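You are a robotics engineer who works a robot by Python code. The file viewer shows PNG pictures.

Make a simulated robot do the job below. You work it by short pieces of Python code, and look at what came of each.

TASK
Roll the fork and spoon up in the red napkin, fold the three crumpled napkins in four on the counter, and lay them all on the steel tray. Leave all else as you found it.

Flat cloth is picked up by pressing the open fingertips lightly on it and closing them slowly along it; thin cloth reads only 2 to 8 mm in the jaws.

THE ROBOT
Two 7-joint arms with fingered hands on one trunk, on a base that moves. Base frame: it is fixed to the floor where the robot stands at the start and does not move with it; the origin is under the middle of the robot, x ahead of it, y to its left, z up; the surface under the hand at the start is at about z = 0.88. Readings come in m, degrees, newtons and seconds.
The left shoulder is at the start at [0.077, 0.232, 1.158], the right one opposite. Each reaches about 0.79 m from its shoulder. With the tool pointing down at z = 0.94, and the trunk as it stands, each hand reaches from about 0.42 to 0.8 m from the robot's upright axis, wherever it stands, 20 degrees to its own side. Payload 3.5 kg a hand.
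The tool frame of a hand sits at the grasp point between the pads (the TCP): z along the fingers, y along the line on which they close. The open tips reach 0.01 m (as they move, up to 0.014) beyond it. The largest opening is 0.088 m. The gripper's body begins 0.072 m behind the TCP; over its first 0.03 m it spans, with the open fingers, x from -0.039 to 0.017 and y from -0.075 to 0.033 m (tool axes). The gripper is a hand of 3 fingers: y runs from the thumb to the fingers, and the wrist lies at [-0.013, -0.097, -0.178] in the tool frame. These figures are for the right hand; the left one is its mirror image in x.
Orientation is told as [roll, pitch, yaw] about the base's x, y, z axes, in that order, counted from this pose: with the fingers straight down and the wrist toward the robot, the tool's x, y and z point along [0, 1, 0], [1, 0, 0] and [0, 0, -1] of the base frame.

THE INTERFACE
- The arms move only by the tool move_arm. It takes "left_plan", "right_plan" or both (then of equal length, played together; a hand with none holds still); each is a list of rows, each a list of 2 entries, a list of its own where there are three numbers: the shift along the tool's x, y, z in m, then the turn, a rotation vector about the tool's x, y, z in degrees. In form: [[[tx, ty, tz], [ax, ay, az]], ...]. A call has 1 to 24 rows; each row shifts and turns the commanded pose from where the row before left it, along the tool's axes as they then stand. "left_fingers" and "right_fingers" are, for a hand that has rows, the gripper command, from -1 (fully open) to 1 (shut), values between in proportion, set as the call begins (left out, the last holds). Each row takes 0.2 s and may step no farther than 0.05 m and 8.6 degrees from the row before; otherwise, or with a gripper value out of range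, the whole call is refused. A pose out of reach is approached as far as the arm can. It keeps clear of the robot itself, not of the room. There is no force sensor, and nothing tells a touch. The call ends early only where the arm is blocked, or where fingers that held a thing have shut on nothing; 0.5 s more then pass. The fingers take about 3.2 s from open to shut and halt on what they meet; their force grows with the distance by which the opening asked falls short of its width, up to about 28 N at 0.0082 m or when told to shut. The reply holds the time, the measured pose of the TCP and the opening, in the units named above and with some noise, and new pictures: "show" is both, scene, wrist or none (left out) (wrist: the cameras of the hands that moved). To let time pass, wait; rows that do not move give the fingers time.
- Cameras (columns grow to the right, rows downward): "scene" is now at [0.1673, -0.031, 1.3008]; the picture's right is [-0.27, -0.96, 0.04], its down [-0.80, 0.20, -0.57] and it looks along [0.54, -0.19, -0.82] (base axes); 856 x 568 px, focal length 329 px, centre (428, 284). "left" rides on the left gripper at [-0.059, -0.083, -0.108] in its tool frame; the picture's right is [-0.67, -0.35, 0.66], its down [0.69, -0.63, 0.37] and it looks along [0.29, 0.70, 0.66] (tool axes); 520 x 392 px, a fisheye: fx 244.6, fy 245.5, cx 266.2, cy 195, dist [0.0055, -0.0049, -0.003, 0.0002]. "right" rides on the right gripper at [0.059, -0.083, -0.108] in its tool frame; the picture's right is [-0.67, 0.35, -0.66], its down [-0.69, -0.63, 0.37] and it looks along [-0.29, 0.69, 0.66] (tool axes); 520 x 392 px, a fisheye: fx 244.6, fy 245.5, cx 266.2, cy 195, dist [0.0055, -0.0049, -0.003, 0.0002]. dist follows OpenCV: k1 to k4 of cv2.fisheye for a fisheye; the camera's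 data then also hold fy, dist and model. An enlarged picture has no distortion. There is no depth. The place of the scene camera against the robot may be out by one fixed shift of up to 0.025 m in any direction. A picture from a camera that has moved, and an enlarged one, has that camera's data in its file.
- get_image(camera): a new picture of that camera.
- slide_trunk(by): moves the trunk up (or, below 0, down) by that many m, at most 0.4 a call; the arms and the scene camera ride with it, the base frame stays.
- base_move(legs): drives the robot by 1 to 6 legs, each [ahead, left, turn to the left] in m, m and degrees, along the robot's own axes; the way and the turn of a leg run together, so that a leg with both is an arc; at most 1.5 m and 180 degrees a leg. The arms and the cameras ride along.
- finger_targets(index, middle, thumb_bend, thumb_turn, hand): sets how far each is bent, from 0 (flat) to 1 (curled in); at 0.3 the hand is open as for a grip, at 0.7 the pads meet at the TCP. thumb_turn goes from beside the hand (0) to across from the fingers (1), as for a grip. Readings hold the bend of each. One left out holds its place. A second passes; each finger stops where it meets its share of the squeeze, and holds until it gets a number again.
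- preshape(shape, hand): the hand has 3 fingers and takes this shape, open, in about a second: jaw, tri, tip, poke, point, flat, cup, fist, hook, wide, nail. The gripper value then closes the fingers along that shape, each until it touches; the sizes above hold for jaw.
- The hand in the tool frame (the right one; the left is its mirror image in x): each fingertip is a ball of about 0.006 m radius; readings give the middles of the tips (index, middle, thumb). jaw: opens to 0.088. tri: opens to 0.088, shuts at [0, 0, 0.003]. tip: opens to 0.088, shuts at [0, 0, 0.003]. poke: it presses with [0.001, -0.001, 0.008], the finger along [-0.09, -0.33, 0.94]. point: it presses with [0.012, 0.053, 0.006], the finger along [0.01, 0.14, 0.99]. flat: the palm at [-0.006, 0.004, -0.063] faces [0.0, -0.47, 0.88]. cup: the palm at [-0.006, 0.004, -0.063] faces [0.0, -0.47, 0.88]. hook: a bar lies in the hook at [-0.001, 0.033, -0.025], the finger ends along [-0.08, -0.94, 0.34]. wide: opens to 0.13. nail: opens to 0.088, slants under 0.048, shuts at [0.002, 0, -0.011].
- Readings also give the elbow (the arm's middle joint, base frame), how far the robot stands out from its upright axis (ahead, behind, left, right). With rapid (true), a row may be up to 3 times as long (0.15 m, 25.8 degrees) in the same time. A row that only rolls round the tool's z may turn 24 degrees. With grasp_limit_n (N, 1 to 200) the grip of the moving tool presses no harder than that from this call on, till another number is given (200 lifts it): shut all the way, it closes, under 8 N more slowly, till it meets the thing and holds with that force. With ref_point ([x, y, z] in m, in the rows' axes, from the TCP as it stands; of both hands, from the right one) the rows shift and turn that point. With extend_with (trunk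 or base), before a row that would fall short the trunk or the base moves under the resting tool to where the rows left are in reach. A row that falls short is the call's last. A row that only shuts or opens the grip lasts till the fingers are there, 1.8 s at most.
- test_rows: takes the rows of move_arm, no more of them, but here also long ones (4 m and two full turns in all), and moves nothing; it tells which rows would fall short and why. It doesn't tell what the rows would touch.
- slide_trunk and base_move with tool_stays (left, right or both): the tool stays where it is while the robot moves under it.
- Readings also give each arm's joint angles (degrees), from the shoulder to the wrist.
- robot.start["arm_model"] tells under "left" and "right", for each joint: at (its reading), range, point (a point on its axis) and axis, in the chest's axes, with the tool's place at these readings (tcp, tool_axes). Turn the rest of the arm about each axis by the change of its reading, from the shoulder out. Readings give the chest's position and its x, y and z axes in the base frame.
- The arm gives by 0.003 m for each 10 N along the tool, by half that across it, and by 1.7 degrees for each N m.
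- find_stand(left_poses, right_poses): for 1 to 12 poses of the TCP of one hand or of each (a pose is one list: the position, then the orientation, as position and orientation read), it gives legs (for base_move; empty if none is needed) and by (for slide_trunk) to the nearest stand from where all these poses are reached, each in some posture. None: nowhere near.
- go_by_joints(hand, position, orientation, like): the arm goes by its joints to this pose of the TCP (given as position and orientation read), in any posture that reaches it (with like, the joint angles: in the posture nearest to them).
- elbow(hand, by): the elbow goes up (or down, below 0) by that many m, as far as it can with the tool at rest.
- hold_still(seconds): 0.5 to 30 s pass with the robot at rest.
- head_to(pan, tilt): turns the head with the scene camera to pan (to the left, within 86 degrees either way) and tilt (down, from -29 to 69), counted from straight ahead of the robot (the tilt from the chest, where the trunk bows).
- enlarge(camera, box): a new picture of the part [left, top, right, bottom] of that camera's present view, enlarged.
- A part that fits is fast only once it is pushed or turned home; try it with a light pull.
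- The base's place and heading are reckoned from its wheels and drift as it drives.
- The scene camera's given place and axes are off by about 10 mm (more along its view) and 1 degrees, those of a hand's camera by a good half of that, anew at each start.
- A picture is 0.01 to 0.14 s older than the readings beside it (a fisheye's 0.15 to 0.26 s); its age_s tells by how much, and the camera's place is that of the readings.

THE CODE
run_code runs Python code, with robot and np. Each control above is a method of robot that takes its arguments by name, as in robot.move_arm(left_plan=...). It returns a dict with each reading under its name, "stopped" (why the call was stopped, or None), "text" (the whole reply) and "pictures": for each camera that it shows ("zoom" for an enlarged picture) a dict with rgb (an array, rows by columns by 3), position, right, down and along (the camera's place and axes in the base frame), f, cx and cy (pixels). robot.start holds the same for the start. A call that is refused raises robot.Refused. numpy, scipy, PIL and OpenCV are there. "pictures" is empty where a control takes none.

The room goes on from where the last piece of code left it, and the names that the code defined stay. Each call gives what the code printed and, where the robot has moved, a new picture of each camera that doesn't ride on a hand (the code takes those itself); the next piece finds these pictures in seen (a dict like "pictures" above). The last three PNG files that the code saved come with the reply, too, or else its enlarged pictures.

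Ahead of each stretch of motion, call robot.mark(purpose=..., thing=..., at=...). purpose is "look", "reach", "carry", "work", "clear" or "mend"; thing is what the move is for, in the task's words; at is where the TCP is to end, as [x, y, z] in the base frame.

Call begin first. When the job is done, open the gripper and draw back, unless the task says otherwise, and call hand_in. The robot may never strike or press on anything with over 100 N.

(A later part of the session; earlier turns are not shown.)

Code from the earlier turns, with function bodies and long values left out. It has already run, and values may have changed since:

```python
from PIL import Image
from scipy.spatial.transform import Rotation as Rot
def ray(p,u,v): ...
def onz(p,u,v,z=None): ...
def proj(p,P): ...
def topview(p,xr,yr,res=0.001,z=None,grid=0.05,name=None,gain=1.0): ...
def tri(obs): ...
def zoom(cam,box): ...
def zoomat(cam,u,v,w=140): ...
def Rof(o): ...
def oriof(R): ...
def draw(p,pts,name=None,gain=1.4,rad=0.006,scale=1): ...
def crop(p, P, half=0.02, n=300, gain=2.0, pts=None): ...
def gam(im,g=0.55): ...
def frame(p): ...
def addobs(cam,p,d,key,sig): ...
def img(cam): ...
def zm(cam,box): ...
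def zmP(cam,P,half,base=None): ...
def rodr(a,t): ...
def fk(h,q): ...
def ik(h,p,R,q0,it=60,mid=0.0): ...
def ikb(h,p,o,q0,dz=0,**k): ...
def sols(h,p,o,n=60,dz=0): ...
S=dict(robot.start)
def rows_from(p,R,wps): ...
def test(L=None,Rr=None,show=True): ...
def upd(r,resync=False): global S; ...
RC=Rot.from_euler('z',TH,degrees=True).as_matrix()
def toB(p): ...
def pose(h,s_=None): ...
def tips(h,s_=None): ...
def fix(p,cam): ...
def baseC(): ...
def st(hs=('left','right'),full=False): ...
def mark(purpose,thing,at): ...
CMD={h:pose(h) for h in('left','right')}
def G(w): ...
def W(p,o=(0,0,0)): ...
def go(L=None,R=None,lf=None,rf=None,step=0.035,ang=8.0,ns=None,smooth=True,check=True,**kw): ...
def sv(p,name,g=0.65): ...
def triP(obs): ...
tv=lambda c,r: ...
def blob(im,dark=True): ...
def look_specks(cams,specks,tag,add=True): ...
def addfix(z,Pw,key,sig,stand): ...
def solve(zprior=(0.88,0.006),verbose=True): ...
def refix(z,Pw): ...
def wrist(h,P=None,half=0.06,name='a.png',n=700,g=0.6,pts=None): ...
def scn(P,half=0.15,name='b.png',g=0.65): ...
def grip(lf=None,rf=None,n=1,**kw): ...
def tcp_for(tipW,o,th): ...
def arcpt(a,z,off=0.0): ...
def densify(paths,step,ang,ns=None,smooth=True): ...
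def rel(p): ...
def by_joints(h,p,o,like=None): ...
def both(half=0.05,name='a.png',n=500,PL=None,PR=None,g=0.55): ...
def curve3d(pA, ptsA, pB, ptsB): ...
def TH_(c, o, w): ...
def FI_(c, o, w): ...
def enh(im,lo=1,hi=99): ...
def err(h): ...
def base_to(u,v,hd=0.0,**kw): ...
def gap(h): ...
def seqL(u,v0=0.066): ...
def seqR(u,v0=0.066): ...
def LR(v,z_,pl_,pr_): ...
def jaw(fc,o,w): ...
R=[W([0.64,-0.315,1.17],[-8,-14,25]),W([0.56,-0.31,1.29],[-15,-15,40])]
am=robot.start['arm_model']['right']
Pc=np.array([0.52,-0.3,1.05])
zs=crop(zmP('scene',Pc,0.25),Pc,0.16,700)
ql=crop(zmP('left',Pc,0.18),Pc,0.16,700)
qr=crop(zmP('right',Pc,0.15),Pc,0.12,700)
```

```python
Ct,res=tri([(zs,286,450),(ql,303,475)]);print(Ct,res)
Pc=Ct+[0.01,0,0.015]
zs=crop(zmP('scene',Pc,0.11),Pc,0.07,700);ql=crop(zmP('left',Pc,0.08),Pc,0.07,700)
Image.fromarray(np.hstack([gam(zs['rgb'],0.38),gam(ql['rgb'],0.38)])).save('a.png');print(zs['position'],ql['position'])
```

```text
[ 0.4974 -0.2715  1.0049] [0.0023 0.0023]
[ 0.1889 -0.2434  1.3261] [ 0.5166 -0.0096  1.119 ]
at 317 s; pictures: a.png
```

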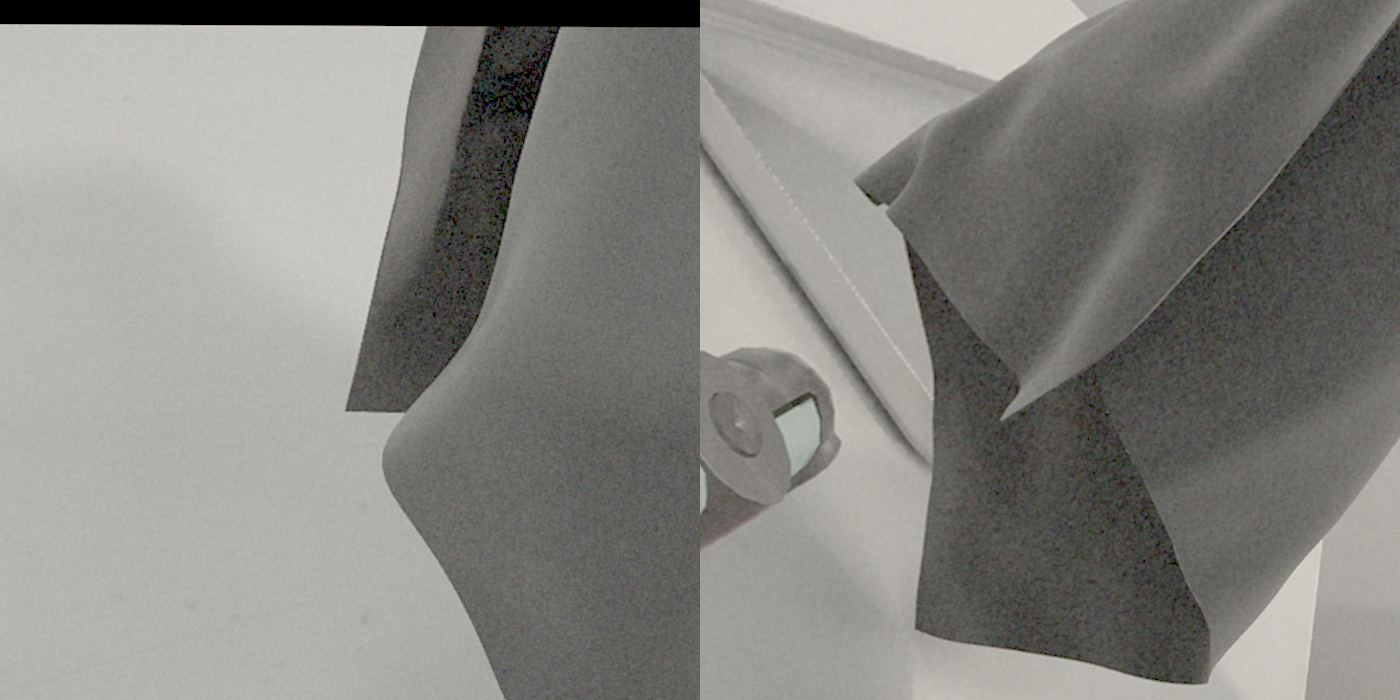

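```python
print(tri([(zs,346,410),(ql,301,421)]))
eS=[(346,410),(360,350),(373,295),(387,235),(400,175),(408,100),(425,30)]
eL=[(301,421),(345,392),(400,360),(450,313),(520,240),(590,155),(660,70),(700,20)]
print(curve3d(zs,eS,ql,eL))
bL=[(301,421),(320,387),(290,350),(250,300),(205,237)]
print(curve3d(zs,[(365,411),(385,412),(402,412)],ql,bL))
# inner flap's lower edge
iL=[(510,680),(510,630),(480,560),(450,490),(420,425),(390,372)]
print(curve3d(zs,[(500,690),(460,595),(420,530),(385,475),(385,445),(405,412),(440,375),(475,325)],ql,iL))
```

```text
(array([ 0.5049, -0.2709,  1.003 ]), array([0.0017, 0.0017]))
[[ 0.5028 -0.2712  1.0074  0.    ]
 [ 0.4991 -0.2727  1.0279  0.    ]
 [ 0.4992 -0.2744  1.0423  0.    ]
 [ 0.5    -0.2762  1.0567  0.    ]
 [ 0.5015 -0.2778  1.07    0.    ]
 [ 0.5036 -0.2782  1.0855  0.0002]
 [ 0.5054 -0.2803  1.0995  0.    ]]
[[ 0.505  -0.2753  1.0048  0.    ]
 [ 0.5052 -0.2794  1.0044  0.    ]
 [ 0.5055 -0.2829  1.0042  0.    ]]
[[ 0.4431 -0.2988  0.9934  0.    ]
 [ 0.459  -0.2917  1.0021  0.    ]
 [ 0.4694 -0.2841  1.0088  0.    ]
 [ 0.4784 -0.2775  1.0144  0.    ]
 [ 0.4844 -0.2776  1.0165  0.    ]
 [ 0.4926 -0.2819  1.0174  0.    ]
 [ 0.4989 -0.2884  1.0184  0.0046]
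 [ 0.5023 -0.2935  1.0214  0.0162]]
at 317 s; pictures: none, as the robot has not moved
```

```python
for zz in (1.004,0.998,0.992): print(zz,[onz(ql,*a,zz)[:2].round(3) for a in [(301,421),(320,387),(290,350),(250,300),(205,237),(187,212),(155,183)]])
qr=crop(zmP('right',Pc,0.1),Pc,0.1,700);sv(qr,'b.png',0.4)
```

```text
1.004 [array([ 0.504, -0.266]), array([ 0.506, -0.285]), array([ 0.516, -0.287]), array([ 0.529, -0.291]), array([ 0.547, -0.297]), array([ 0.554, -0.3  ]), array([ 0.563, -0.298])]
0.998 [array([ 0.503, -0.279]), array([ 0.505, -0.299]), array([ 0.516, -0.302]), array([ 0.53 , -0.305]), array([ 0.548, -0.312]), array([ 0.555, -0.315]), array([ 0.565, -0.313])]
0.992 [array([ 0.503, -0.292]), array([ 0.504, -0.314]), array([ 0.516, -0.316]), array([ 0.531, -0.32 ]), array([ 0.55 , -0.327]), array([ 0.557, -0.33 ]), array([ 0.568, -0.329])]
at 317 s; pictures: b.png
```

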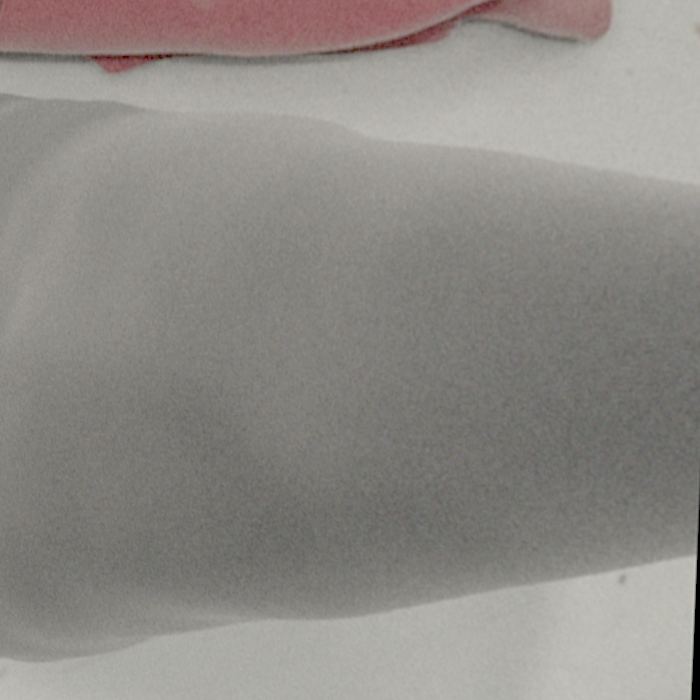

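```python
mark('reach','grey napkin (second corner)',[0.51,-0.285,1.03])
oL=[-90,0,42];wL=0.026
zt=Rof(oL)[:,2];tc=np.array([0.505,-0.292,1.031])
L=[W([0.50,-0.19,1.04],[-90,0,15]),TH_(tc-0.045*zt,oL,wL)]
print(test(L+[TH_(tc,oL,wL)]))
r=go(L=L,lf=G(wL),ns=[5,5])
st(['left'],True);print(tips('left'))
Pc=np.array([0.505,-0.28,1.025])
zs=crop(zmP('scene',Pc,0.1),Pc,0.06,700);ql=crop(zmP('left',Pc,0.07),Pc,0.06,700)
Image.fromarray(np.hstack([gam(zs['rgb'],0.38),gam(ql['rgb'],0.38)])).save('c.png');print(zs['position'],ql['position'])
```

```text
ok
True
left [ 0.4869 -0.2447  1.0305] [-89.7  -0.1  41.7] w 0.0268 err [-0.6 -0.9 -0.5] bend [0.59, 0.59, 0.59, 1.0] q [14.5, -4.4, -31.0, 128.4, -16.9, -57.7, 126.3] el [ 0.11 -0.05  0.84]
t 320.5 base (array([ 0.0043, -0.2481]), 0.0) chestz 1.1386
[[ 0.5033 -0.2344  1.0357]
 [ 0.5023 -0.2337  1.0214]
 [ 0.4731 -0.2605  1.0306]]
[ 0.1882 -0.2446  1.3253] [ 0.359  -0.2205  1.0907]
at 321 s; pictures: scene, c.png
```

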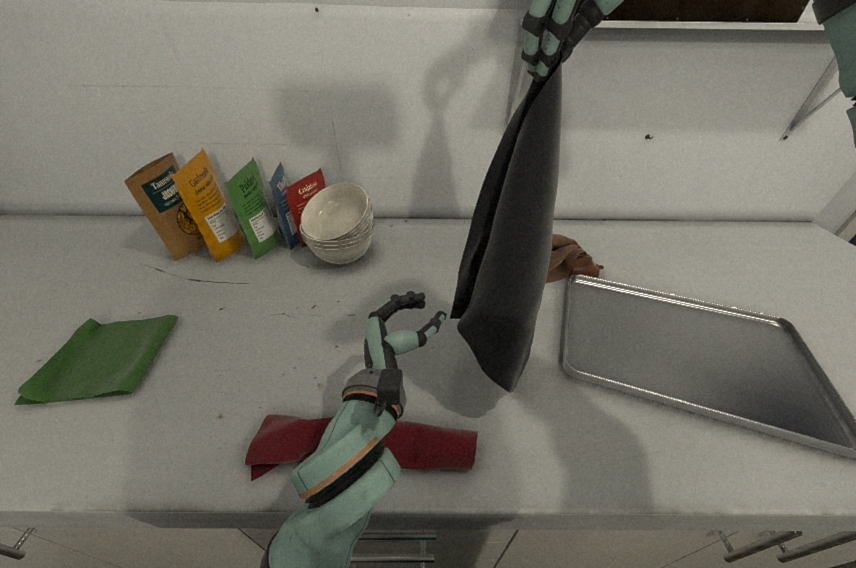

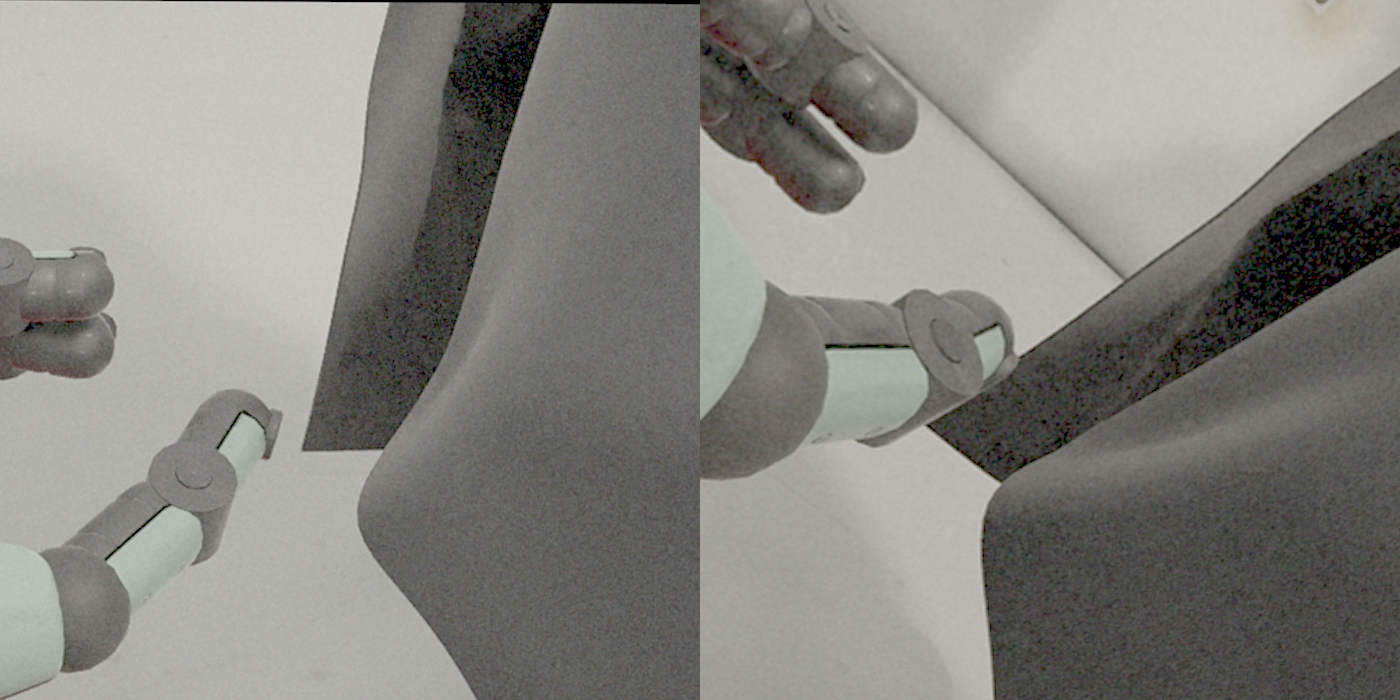

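```python
print(tri([(zs,303,450),(ql,228,427)]))
print(curve3d(zs,[(320,370),(335,295),(355,210)],ql,[(228,427),(320,352),(420,282),(530,200),(600,140)]))
print(curve3d(zs,[(362,530),(365,485),(385,450),(430,380),(465,300),(490,200)],ql,[(285,600),(285,530),(300,485),(360,443),(440,395),(560,328),(700,248)]))
pts=[tc,tc-0.02*zt]
Image.fromarray(np.hstack([gam(draw(zs,pts,gain=1),0.38),gam(draw(ql,pts,gain=1),0.38)])).save('a.png')
```

```text
(array([ 0.5039, -0.2742,  0.9997]), array([0.0016, 0.0016]))
[[ 0.499  -0.2746  1.0259  0.    ]
 [ 0.4981 -0.276   1.0439  0.    ]
 [ 0.5013 -0.2784  1.0596  0.    ]]
[[ 0.4747 -0.2813  1.0124  0.    ]
 [ 0.4796 -0.2817  1.0181  0.    ]
 [ 0.4858 -0.2852  1.0202  0.    ]
 [ 0.4999 -0.2936  1.0229  0.    ]
 [ 0.5047 -0.2987  1.0372  0.    ]
 [ 0.4989 -0.2997  1.0641  0.    ]]
at 321 s; pictures: a.png
```

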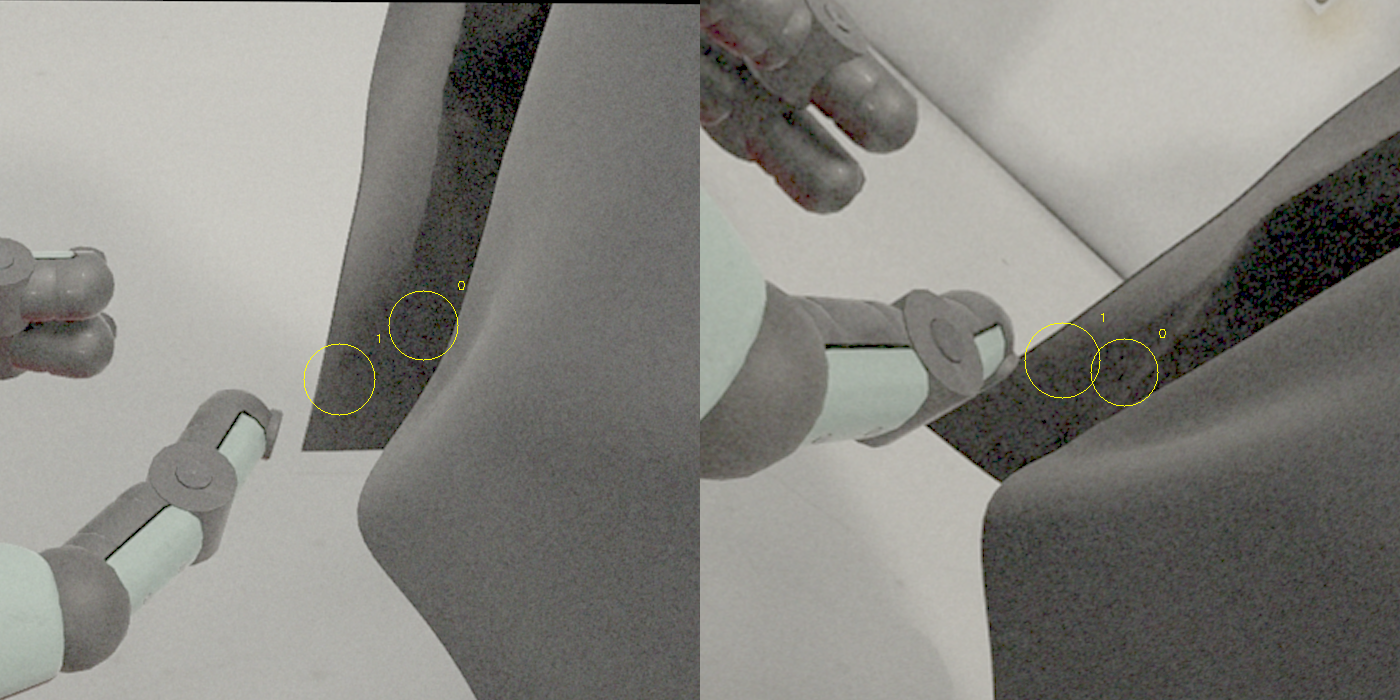

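```python
e=err('left');tc=np.array([0.506,-0.2915,1.034])
r=go(L=[TH_(tc-e,oL,wL)],ns=[8])
r=upd(robot.hold_still(seconds=0.5))
print(tips('left'))
zs=crop(zmP('scene',Pc,0.1),Pc,0.06,700);ql=crop(zmP('left',Pc,0.07),Pc,0.06,700)
Image.fromarray(np.hstack([gam(zs['rgb'],0.38),gam(ql['rgb'],0.38)])).save('b.png')
```

```text
[[ 0.5353 -0.2656  1.0392]
 [ 0.5344 -0.2649  1.0249]
 [ 0.5054 -0.2919  1.0341]]
at 324 s; pictures: scene, b.png
```

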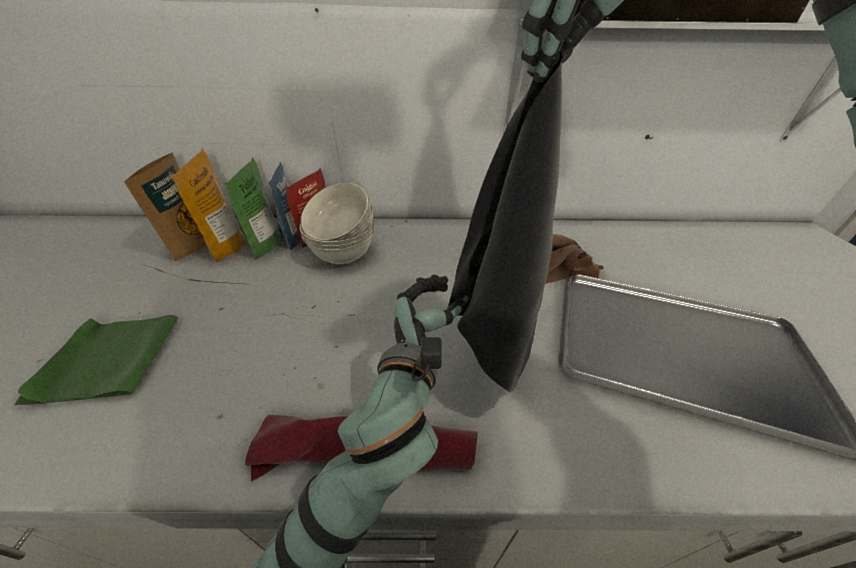

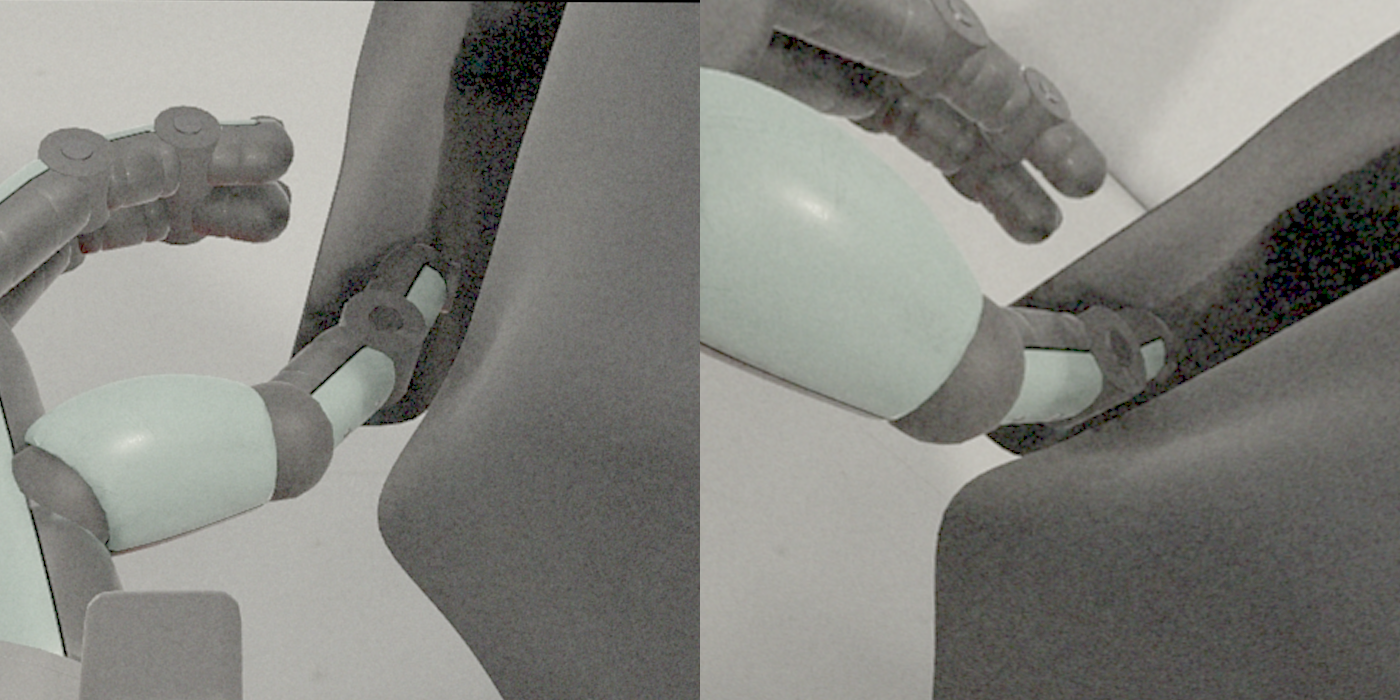

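```python
r=go(L=[TH_(tc-e,oL,0.0)],lf=1,ns=[5],smooth=False,grasp_limit_n=15)
r=grip(lf=1)
print(gap('left'),gap('right'))
zs=crop(zmP('scene',Pc,0.1),Pc,0.06,700);ql=crop(zmP('left',Pc,0.07),Pc,0.06,700)
Image.fromarray(np.hstack([gam(zs['rgb'],0.38),gam(ql['rgb'],0.38)])).save('c.png')
print(np.linalg.norm(pose('left')[0]-pose('right')[0]))
```

```text
[11.9 10.8] [7.9 8.1]
0.26110570656345294
at 327 s; pictures: scene, c.png
```

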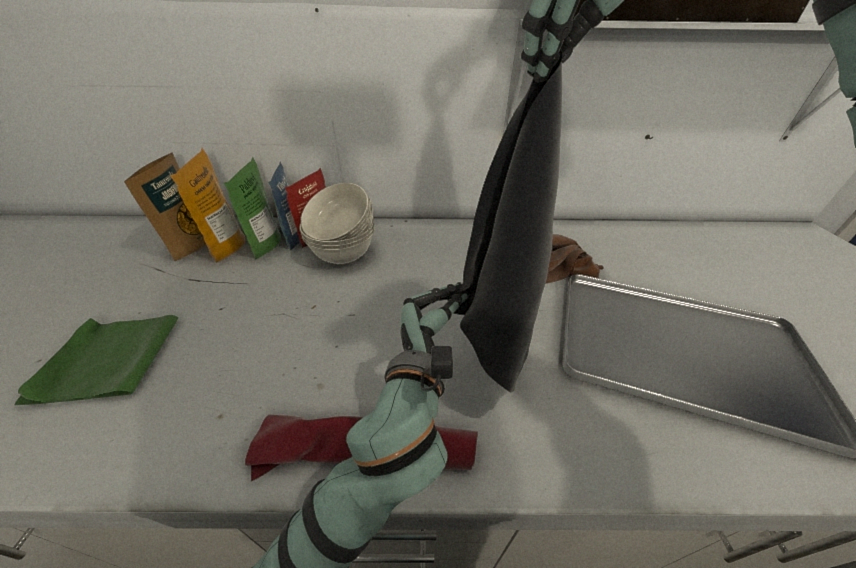

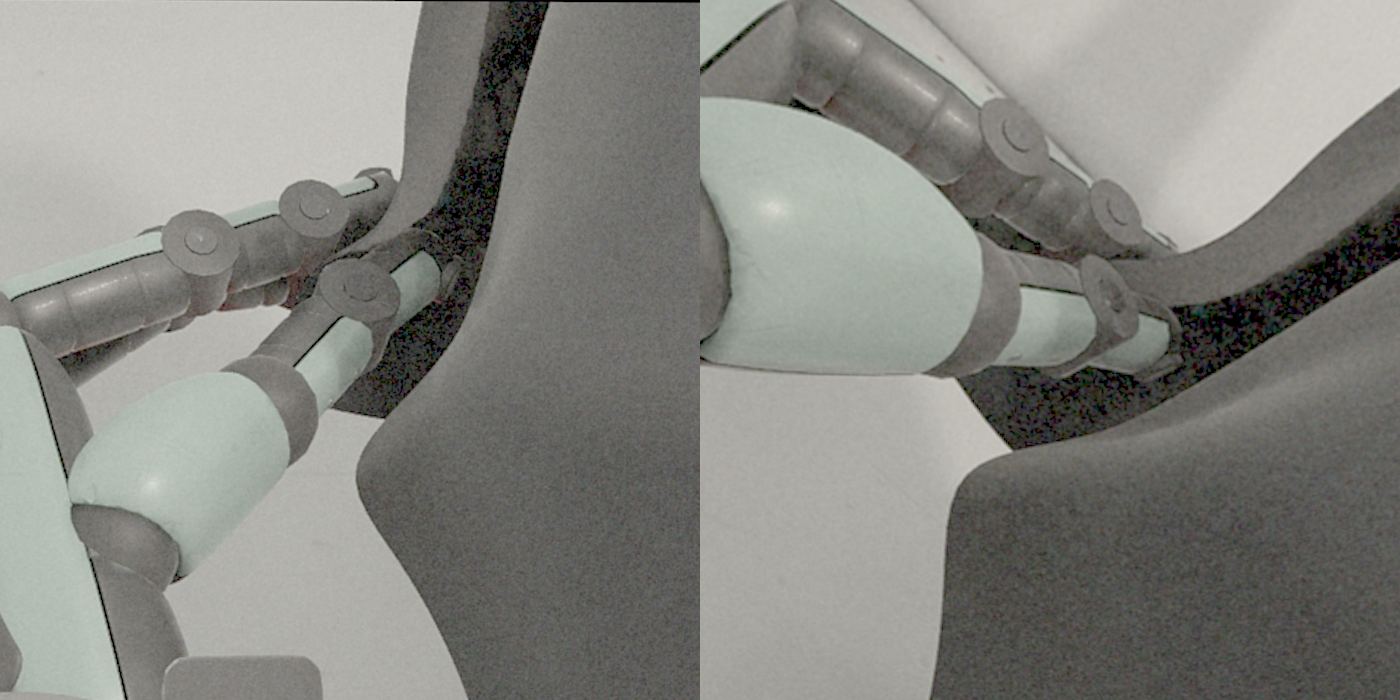

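```python
mark('work','grey napkin (spread out)',[0.56,-0.12,1.21])
def stretch(oR_end,pr_end=(0.55,-0.37,1.21)):
    L=[];R=[];pr0=CMD['right'][0].copy()
    for s in (0.25,0.5,0.75,1.0):
        pr_=pr0*(1-s)+np.array(pr_end)*s
        ph=np.radians(11+79*s)
        R.append(W(pr_,np.array([-22,-8,120])*(1-s)+np.array(oR_end)*s))
        L.append(W(pr_+0.248*np.array([0,np.sin(ph),-np.cos(ph)]),np.array([-90,0,42])*(1-s)+np.array([-12,0,0])*s))
    return L,R
for oR in ([-20,-30,130],[-20,-30,120],[-10,-35,115],[-10,-30,105]):
    L,R=stretch(oR);ok=test(L,R,show=False)
    lay=[W([0.55,-0.37,1.1],oR),W([0.44,-0.37,0.99],oR),W([0.62,-0.37,0.91],[0,-22,oR[2]-15])]
    print(oR,ok,test(None,R+lay,show=False))
```

```text
[-20, -30, 130] False False
[-20, -30, 120] True False
[-10, -35, 115] True True
[-10, -30, 105] True True
at 328 s; pictures: scene
```

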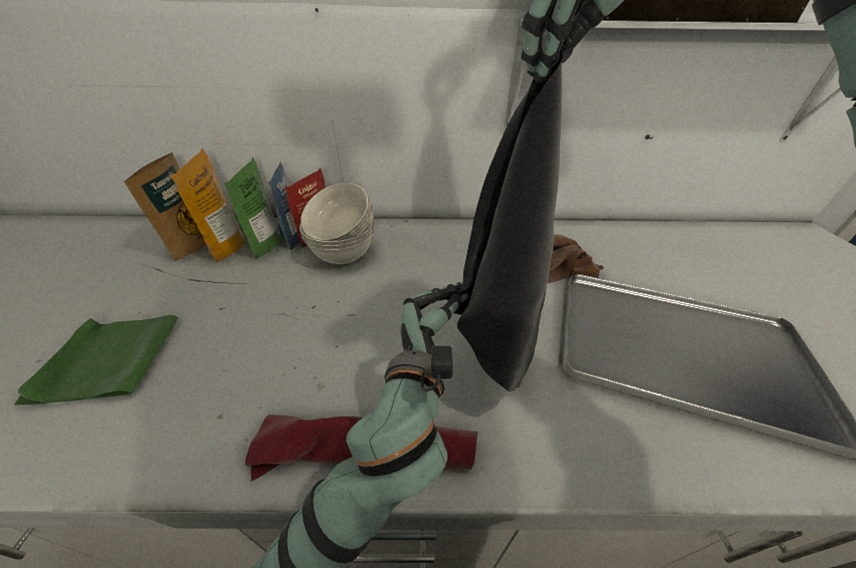

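```python
L,R=stretch([-12,-35,115])
r=go(L=L,R=R,ns=[4,4,4,4])
st(['left','right'],True);print(gap('left'),gap('right'))
scn([0.55,-0.25,1.08],0.3,'b.png',0.5)
pl=img('left');pr=img('right')
Image.fromarray(gam(np.hstack([pl['rgb'],pr['rgb']]),0.5)).resize((1560,588),Image.LANCZOS).save('c.png')
```

```text
STOPPED: stopped in row 8 (left hand): the arm was blocked; the commanded pose is now the measured one
time_s: 330.4
left_position: [0.4875, -0.2691, 1.0678]
left_orientation: [-61.5, -0.4, 17.5]
left_grip_width: 0.0
left_shape: jaw
left_bend: [0.66, 0.71, 0.32, 1.0]
left_fingertips: [[-0.0082, 0.0052, 0.004], [0.0059, 0.0017, 0.0042], [-0.0023, -0.0053, 0.0045]]
left_joint angles: [43.0, 22.2, -15.6, 130.1, 49.4, -102.4, 127.2]
left_elbow: [0.272, 0.024, 0.92]
right_position: [0.4607, -0.4286, 1.2611]
right_orientation: [-18.4, -18.0, 109.0]
right_grip_width: 0.0
right_shape: jaw
right_bend: [0.71, 0.72, 0.7, 1.0]
right_fingertips: [[0.0051, 0.0002, 0.0027], [-0.0072, -0.001, 0.004], [-0.0003,
left [ 0.5246 -0.1868  1.0678] [-61.5  -0.4  26.8] w 0.0 err [0. 0. 0.] bend [0.66, 0.71, 0.32, 1.0] q [43.0, 22.2, -15.6, 130.1, 49.4, -102.4, 127.2] el [0.26 0.07 0.92]
right [ 0.5239 -0.3485  1.2611] [-18.4 -18.  118.3] w 0.0 err [0. 0. 0.] bend [0.71, 0.72, 0.7, 1.0] q [95.9, 44.2, -23.8, 63.6, 163.8, -123.8, -18.9] el [ 0.36 -0.59  1.2 ]
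t 330.4 base (array([ 0.0044, -0.248 ]), 0.0) chestz 1.1398
[12.1 10.8] [7.9 8.1]
at 331 s; pictures: scene, b.png, c.png
```

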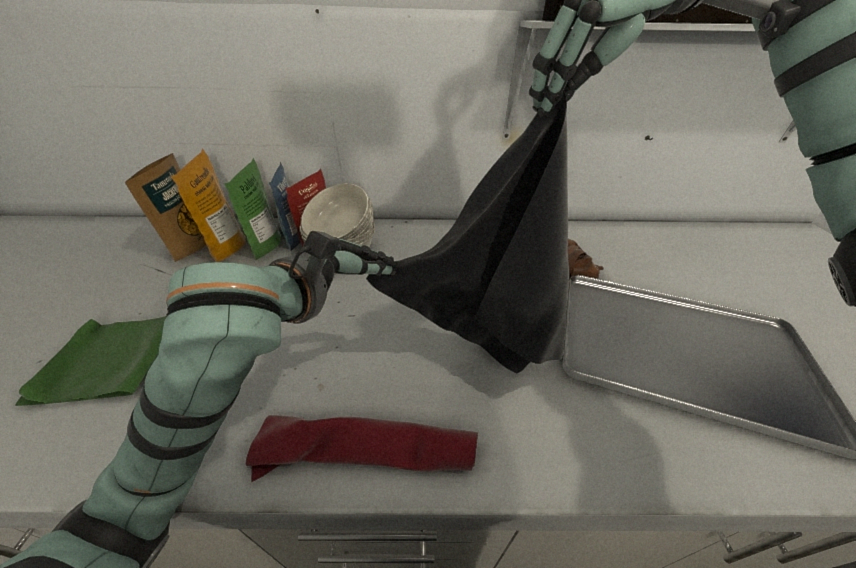

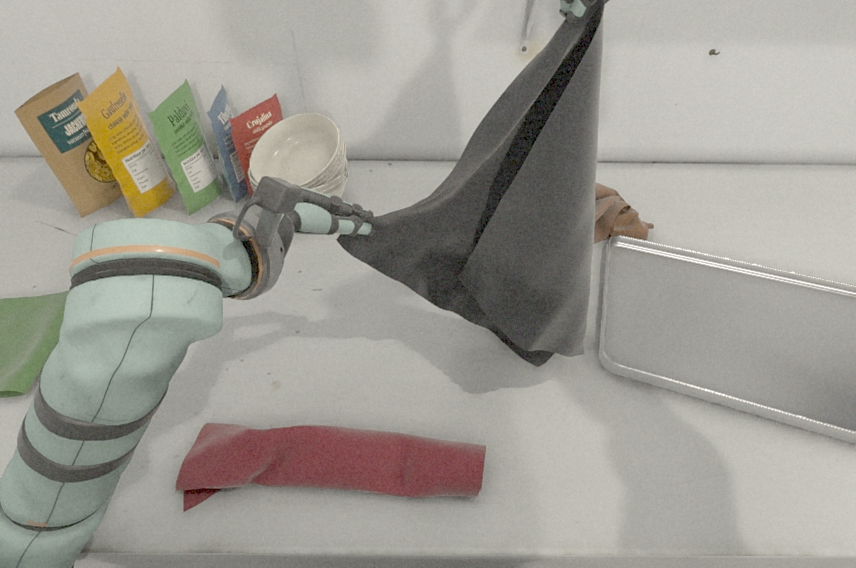

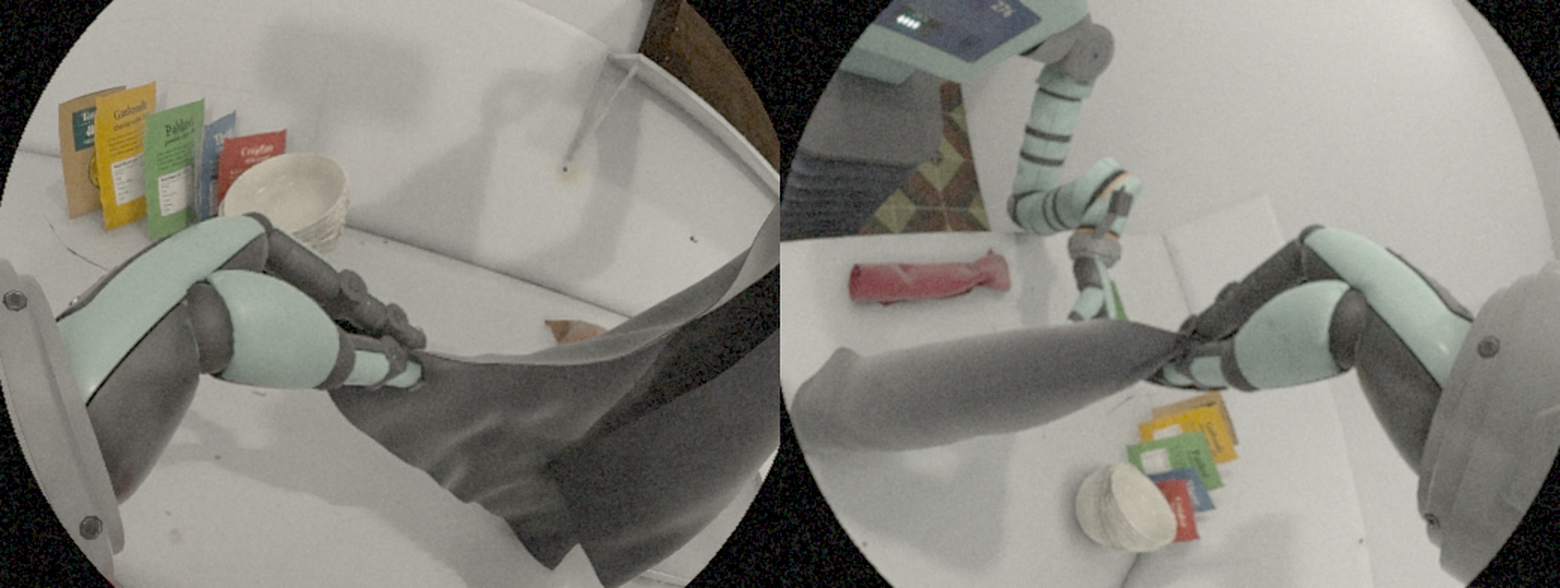

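```python
print(r['text'][-900:])
p,Rm=pose('left');wr=p+Rm@np.array([0.013,-0.097,-0.178]);el=RC.T@S['left_elbow']
b=baseC()[0];sh=np.array([b[0]+0.077,b[1]+0.232,1.158]);print(wr,el,sh,np.linalg.norm(el-sh),np.linalg.norm(el-wr))
ax=(wr-sh)/np.linalg.norm(wr-sh)
for a in range(-30,61,10): print(a,(sh+Rot.from_rotvec(ax*np.radians(a)).apply(el-sh)).round(3))
```

```text
_elbow: [0.272, 0.024, 0.92]
right_position: [0.4607, -0.4286, 1.2611]
right_orientation: [-18.4, -18.0, 109.0]
right_grip_width: 0.0
right_shape: jaw
right_bend: [0.71, 0.72, 0.7, 1.0]
right_fingertips: [[0.0051, 0.0002, 0.0027], [-0.0072, -0.001, 0.004], [-0.0003, -0.0052, 0.0046]]
right_joint angles: [95.9, 44.2, -23.8, 63.6, 163.8, -123.8, -18.9]
right_elbow: [0.261, -0.637, 1.201]
left joints allow a turn about the tool's z of: [340.0, -30.0]
right joints allow a turn about the tool's z of: [190.0, 0.0]
trunk travel left (down, up): [-0.216, 0.238]
robot x, y, heading: [-0.0357, -0.2455, -9.3]
stands out: [0.6, 0.26, 0.38, 0.42]
chest position: [-0.0194, -0.2491, 1.1398]
chest axes: [[0.9759, -0.1558, -0.1528], [0.1577, 0.9875, 0.0001], [0.1509, -0.0242, 0.9883]]
head pan, tilt: [0.0, 29.9]
stopped in row 8 (left hand): the arm was blocked; the commanded pose is now the measured one
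[ 0.3642 -0.0856  1.1406] [0.2645 0.0676 0.92  ] [ 0.0814 -0.016   1.158 ] 0.31172691915501727 0.2865124613036308
-30 [ 0.231 -0.059  0.888]
-20 [ 0.242 -0.015  0.891]
-10 [0.254 0.028 0.902]
0 [0.265 0.068 0.92 ]
10 [0.275 0.104 0.945]
20 [0.285 0.135 0.976]
30 [0.293 0.161 1.013]
40 [0.3   0.18  1.053]
50 [0.306 0.192 1.097]
60 [0.31  0.196 1.142]
at 331 s; pictures: none, as the robot has not moved
```

```python
mark('mend','left elbow clear of the counter',pose('left')[0])
r=upd(robot.elbow(hand='left',by=0.13));st(['left'],True)
CMD['left']=pose('left');CMD['right']=pose('right')
mark('work','grey napkin (spread out)',[0.55,-0.12,1.21])
L=[];R=[];pr0=CMD['right'][0].copy();oR=[-12,-35,115]
for s in (0.5,1.0):
    pr_=pr0*(1-s)+np.array([0.55,-0.37,1.21])*s
    ph=np.radians(40+50*s)
    R.append(W(pr_,np.array([-18.4,-18,118])*(1-s)+np.array(oR)*s))
    L.append(W(pr_+0.25*np.array([0,np.sin(ph),-np.cos(ph)]),np.array([-61.5,0,26.8])*(1-s)+np.array([-12,0,0])*s))
if S['left_elbow'][2]>1.0:
    r=go(L=L,R=R,ns=[5,5])
st(['left','right'],True);print(gap('left'),gap('right'))
scn([0.55,-0.25,1.08],0.3,'b.png',0.5)
pl=img('left');pr=img('right')
Image.fromarray(gam(np.hstack([pl['rgb'],pr['rgb']]),0.5)).resize((1560,588),Image.LANCZOS).save('c.png')
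```

```text
left [ 0.5246 -0.187   1.0682] [-61.7  -0.4  26.9] w 0.0 err [ 0.  -0.2  0.4] bend [0.66, 0.71, 0.32, 1.0] q [58.1, 51.7, -38.8, 131.1, 49.7, -85.8, 153.1] el [0.29 0.17 1.04]
t 332.6 base (array([ 0.0043, -0.2481]), 0.0) chestz 1.1391
left [ 0.5503 -0.12    1.2104] [-12.    0.1  -0.2] w 0.0 err [ 0.3 -0.   0.4] bend [0.66, 0.71, 0.32, 1.0] q [101.1, 58.4, -46.1, 95.0, 115.8, -113.2, 98.6] el [0.32 0.14 1.24]
right [ 0.5489 -0.3693  1.2109] [-11.8 -35.  114.8] w 0.0 err [-1.1  0.7  0.9] bend [0.71, 0.72, 0.7, 1.0] q [84.3, 35.7, -6.1, 56.7, 163.8, -131.1, -13.1] el [ 0.37 -0.57  1.13]
t 335.9 base (array([ 0.0043, -0.2481]), 0.0) chestz 1.139
[11.9  9.2] [8.8 8.8]
at 337 s; pictures: scene, b.png, c.png
```

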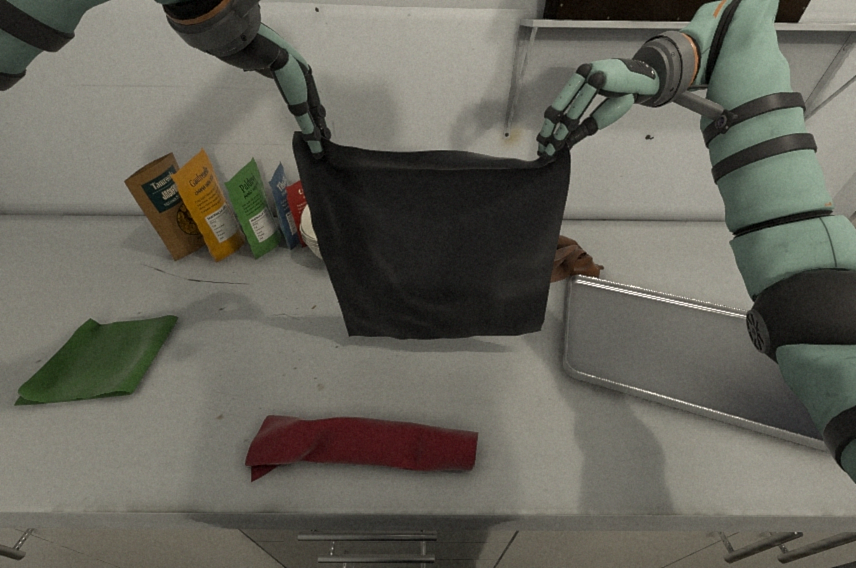

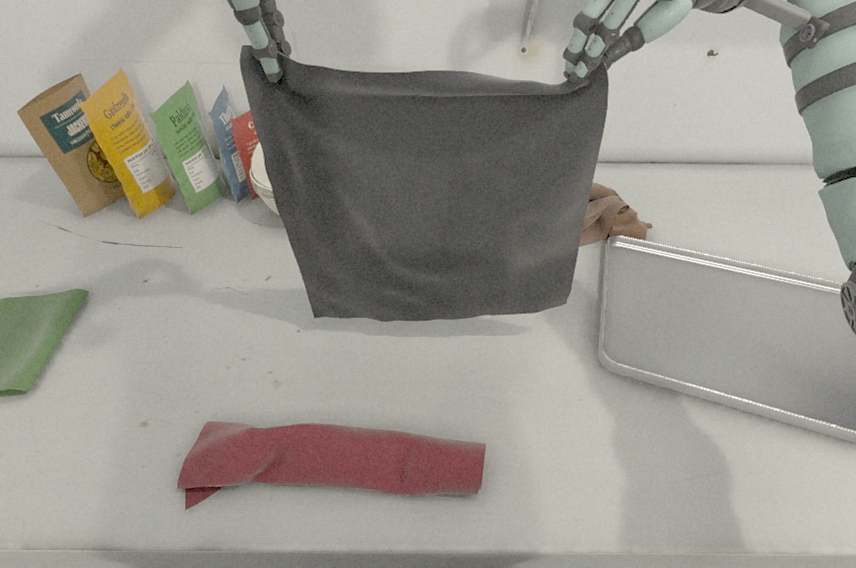

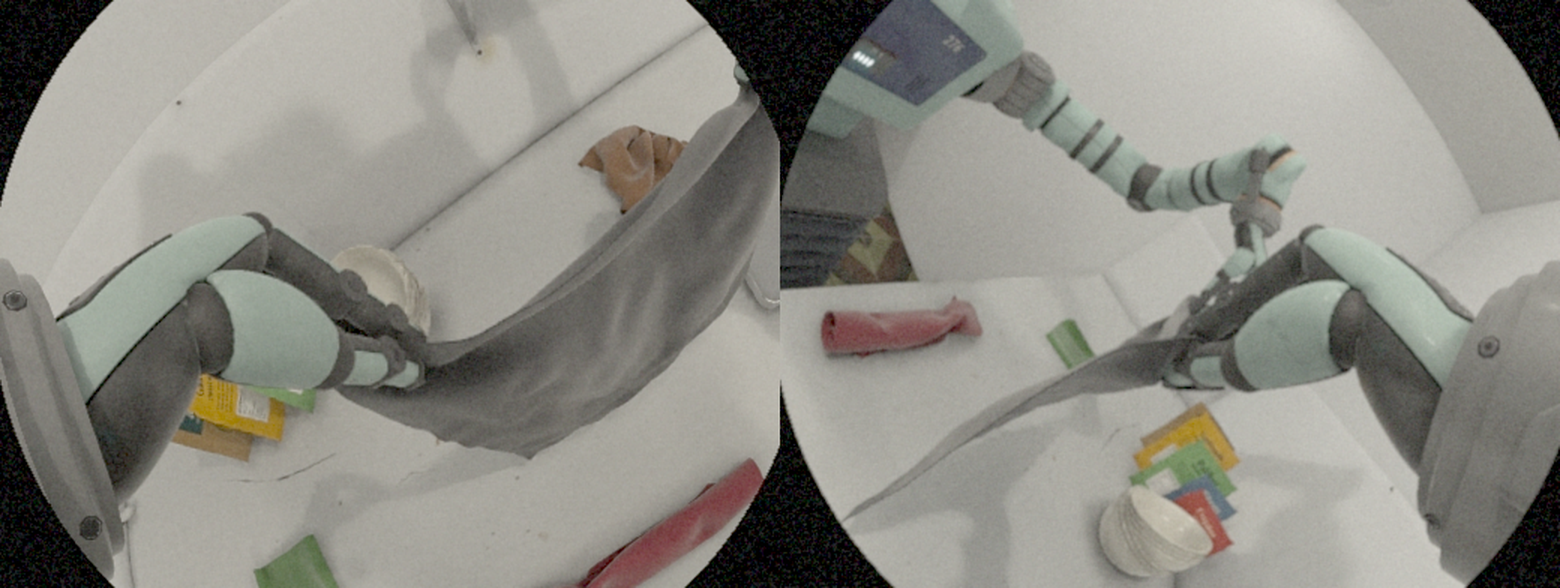

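```python
vc=-0.198
def layG(vc):
    path=[(0.645,1.18,0),(0.58,1.12,0),(0.49,1.05,0),(0.41,0.995,8)]
    oRs=[[-12,-35,112],[-12,-35,112],[-12,-35,112],[-10,-32,110]]
    L=[W([u,vc+0.125,z],[-15,p,0]) for u,z,p in path];R=[W([u,vc-0.125,z],o_) for (u,z,p),o_ in zip(path,oRs)]
    return L,R
def foldG(vc,ue):
    fold=[(ue-0.13,0.99,20),(ue-0.05,0.96,30),(ue,0.905,38)]
    oRs=[[-5,-30,105],[5,-27,100],[12,-24,95]]
    return [W([u,vc+0.125,z],[-20,p,0]) for u,z,p in fold],[W([u,vc-0.125,z],o_) for (u,z,p),o_ in zip(fold,oRs)]
L,R=layG(vc);L2,R2=foldG(vc,0.59)
print(test(L+L2,R+R2))
def seq2(un,uf,vr):
    L=[W([uf,vr+0.02,0.93],[0,0,-90]),W([uf,vr+0.02,0.889],[0,4,-90]),W([uf,vr+0.125,0.968],[0,-7,-90]),W([uf,vr+0.275,0.905],[0,-22,-90]),W([uf,vr+0.365,0.905],[0,0,-90])]
    R=[W([un,vr+0.02,0.93],[0,0,90]),W([un,vr+0.02,0.889],[0,-4,90]),W([un,vr+0.125,0.968],[0,9,90]),W([un,vr+0.275,0.905],[0,30,90]),W([un,vr+0.34,0.905],[0,0,90])]
    return L,R
for uf in (0.58,0.59,0.60):
    L,R=seq2(uf-0.103,uf,vc-0.152);print(uf,test([W([0.58,-0.15,1.05],[0,0,-45])]+L,[W([0.5,-0.37,1.05],[0,-10,90])]+R,show=False))
```

```text
right hand would fall short: row 1 (row 1: the arm is stretched; short by 0.041 m and 1.0 degrees; another posture of the arm reaches the last pose; with extend_with the robot looks for a place from which the rows are in reach)
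False
0.58 False
0.59 False
0.6 False
at 337 s; pictures: scene
```

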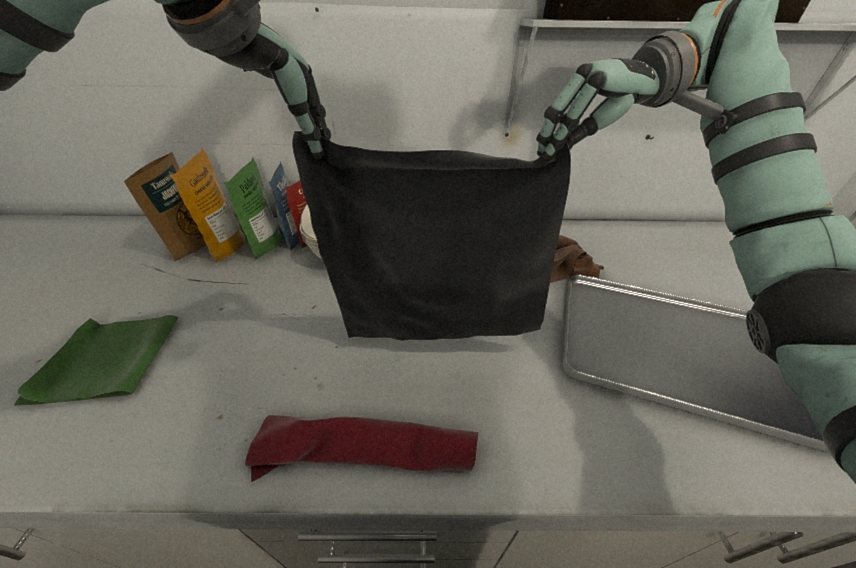

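```python
def layG(vc):
    path=[(0.635,1.18,0),(0.575,1.12,0),(0.49,1.05,0),(0.41,0.995,8)]
    oRs=[[-12,-35,95],[-12,-35,100],[-12,-35,105],[-10,-32,108]]
    L=[W([u,vc+0.125,z],[-15,p,0]) for u,z,p in path];R=[W([u,vc-0.125,z],o_) for (u,z,p),o_ in zip(path,oRs)]
    return L,R
L,R=layG(vc);L2,R2=foldG(vc,0.59)
print(test(L+L2,R+R2))
L,R=seq2(0.477,0.58,vc-0.152);print(test([W([0.58,-0.15,1.05],[0,0,-45])]+L,[W([0.5,-0.37,1.05],[0,-10,90])]+R))
```

```text
ok
True
right hand would fall short: row 5 (row 5: the arm would meet the robot's body; short by 0.005 m and 1.0 degrees; another posture of the arm reaches the last pose; with extend_with the robot looks for a place from which the rows are in reach)
False
at 337 s; pictures: scene
```

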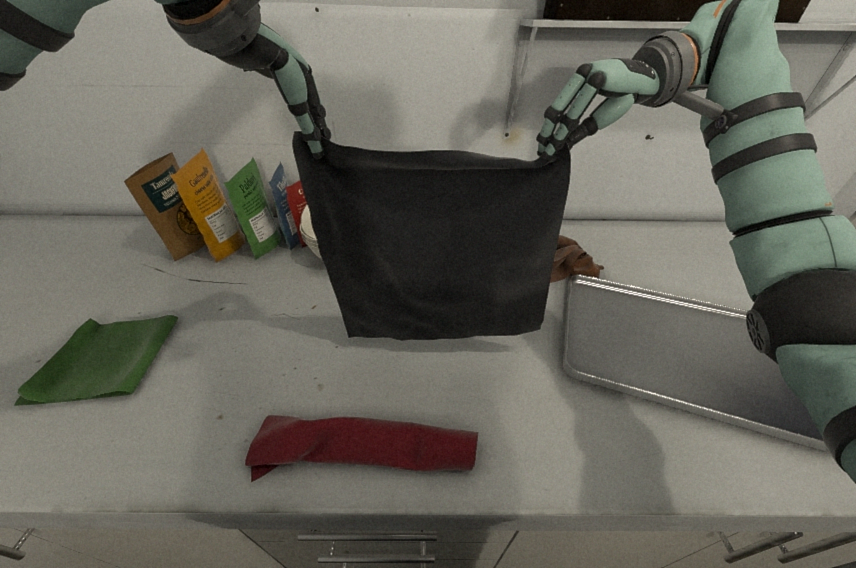

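```python
mark('work','grey napkin (lay flat)',[0.41,0.025,0.995])
r=base_to(0.0,-0.15);print(baseC())
vc=-0.10
L,R=layG(vc)
r=go(L=L,R=R,ns=[4,3,4,4])
st(['left','right'],True);print(gap('left'),gap('right'))
z=scn([0.5,-0.1,0.9],0.25,'b.png',0.5)
pl=img('left');pr=img('right')
Image.fromarray(gam(np.hstack([pl['rgb'],pr['rgb']]),0.5)).resize((1560,588),Image.LANCZOS).save('c.png')
```

```text
(array([-0.0046, -0.1518]), 0.20000000000000107)
left [0.4101 0.0243 0.9946] [-15.    7.7   0.1] w 0.0 err [ 0.1 -0.7 -0.4] bend [0.66, 0.71, 0.32, 1.0] q [62.6, 77.7, -41.4, 137.7, 97.4, -91.6, 108.4] el [0.23 0.35 1.14]
right [ 0.4104 -0.2264  0.9943] [ -9.7 -32.  107.8] w 0.0 err [ 0.4 -1.4 -0.7] bend [0.71, 0.72, 0.7, 1.0] q [38.8, 30.8, -7.1, 110.8, 135.0, -103.2, -20.4] el [ 0.24 -0.51  0.93]
t 343.2 base (array([-0.0046, -0.152 ]), 0.10000000000000142) chestz 1.1393
[11.9  9.2] [8.8 8.8]
at 343 s; pictures: scene, b.png, c.png
```

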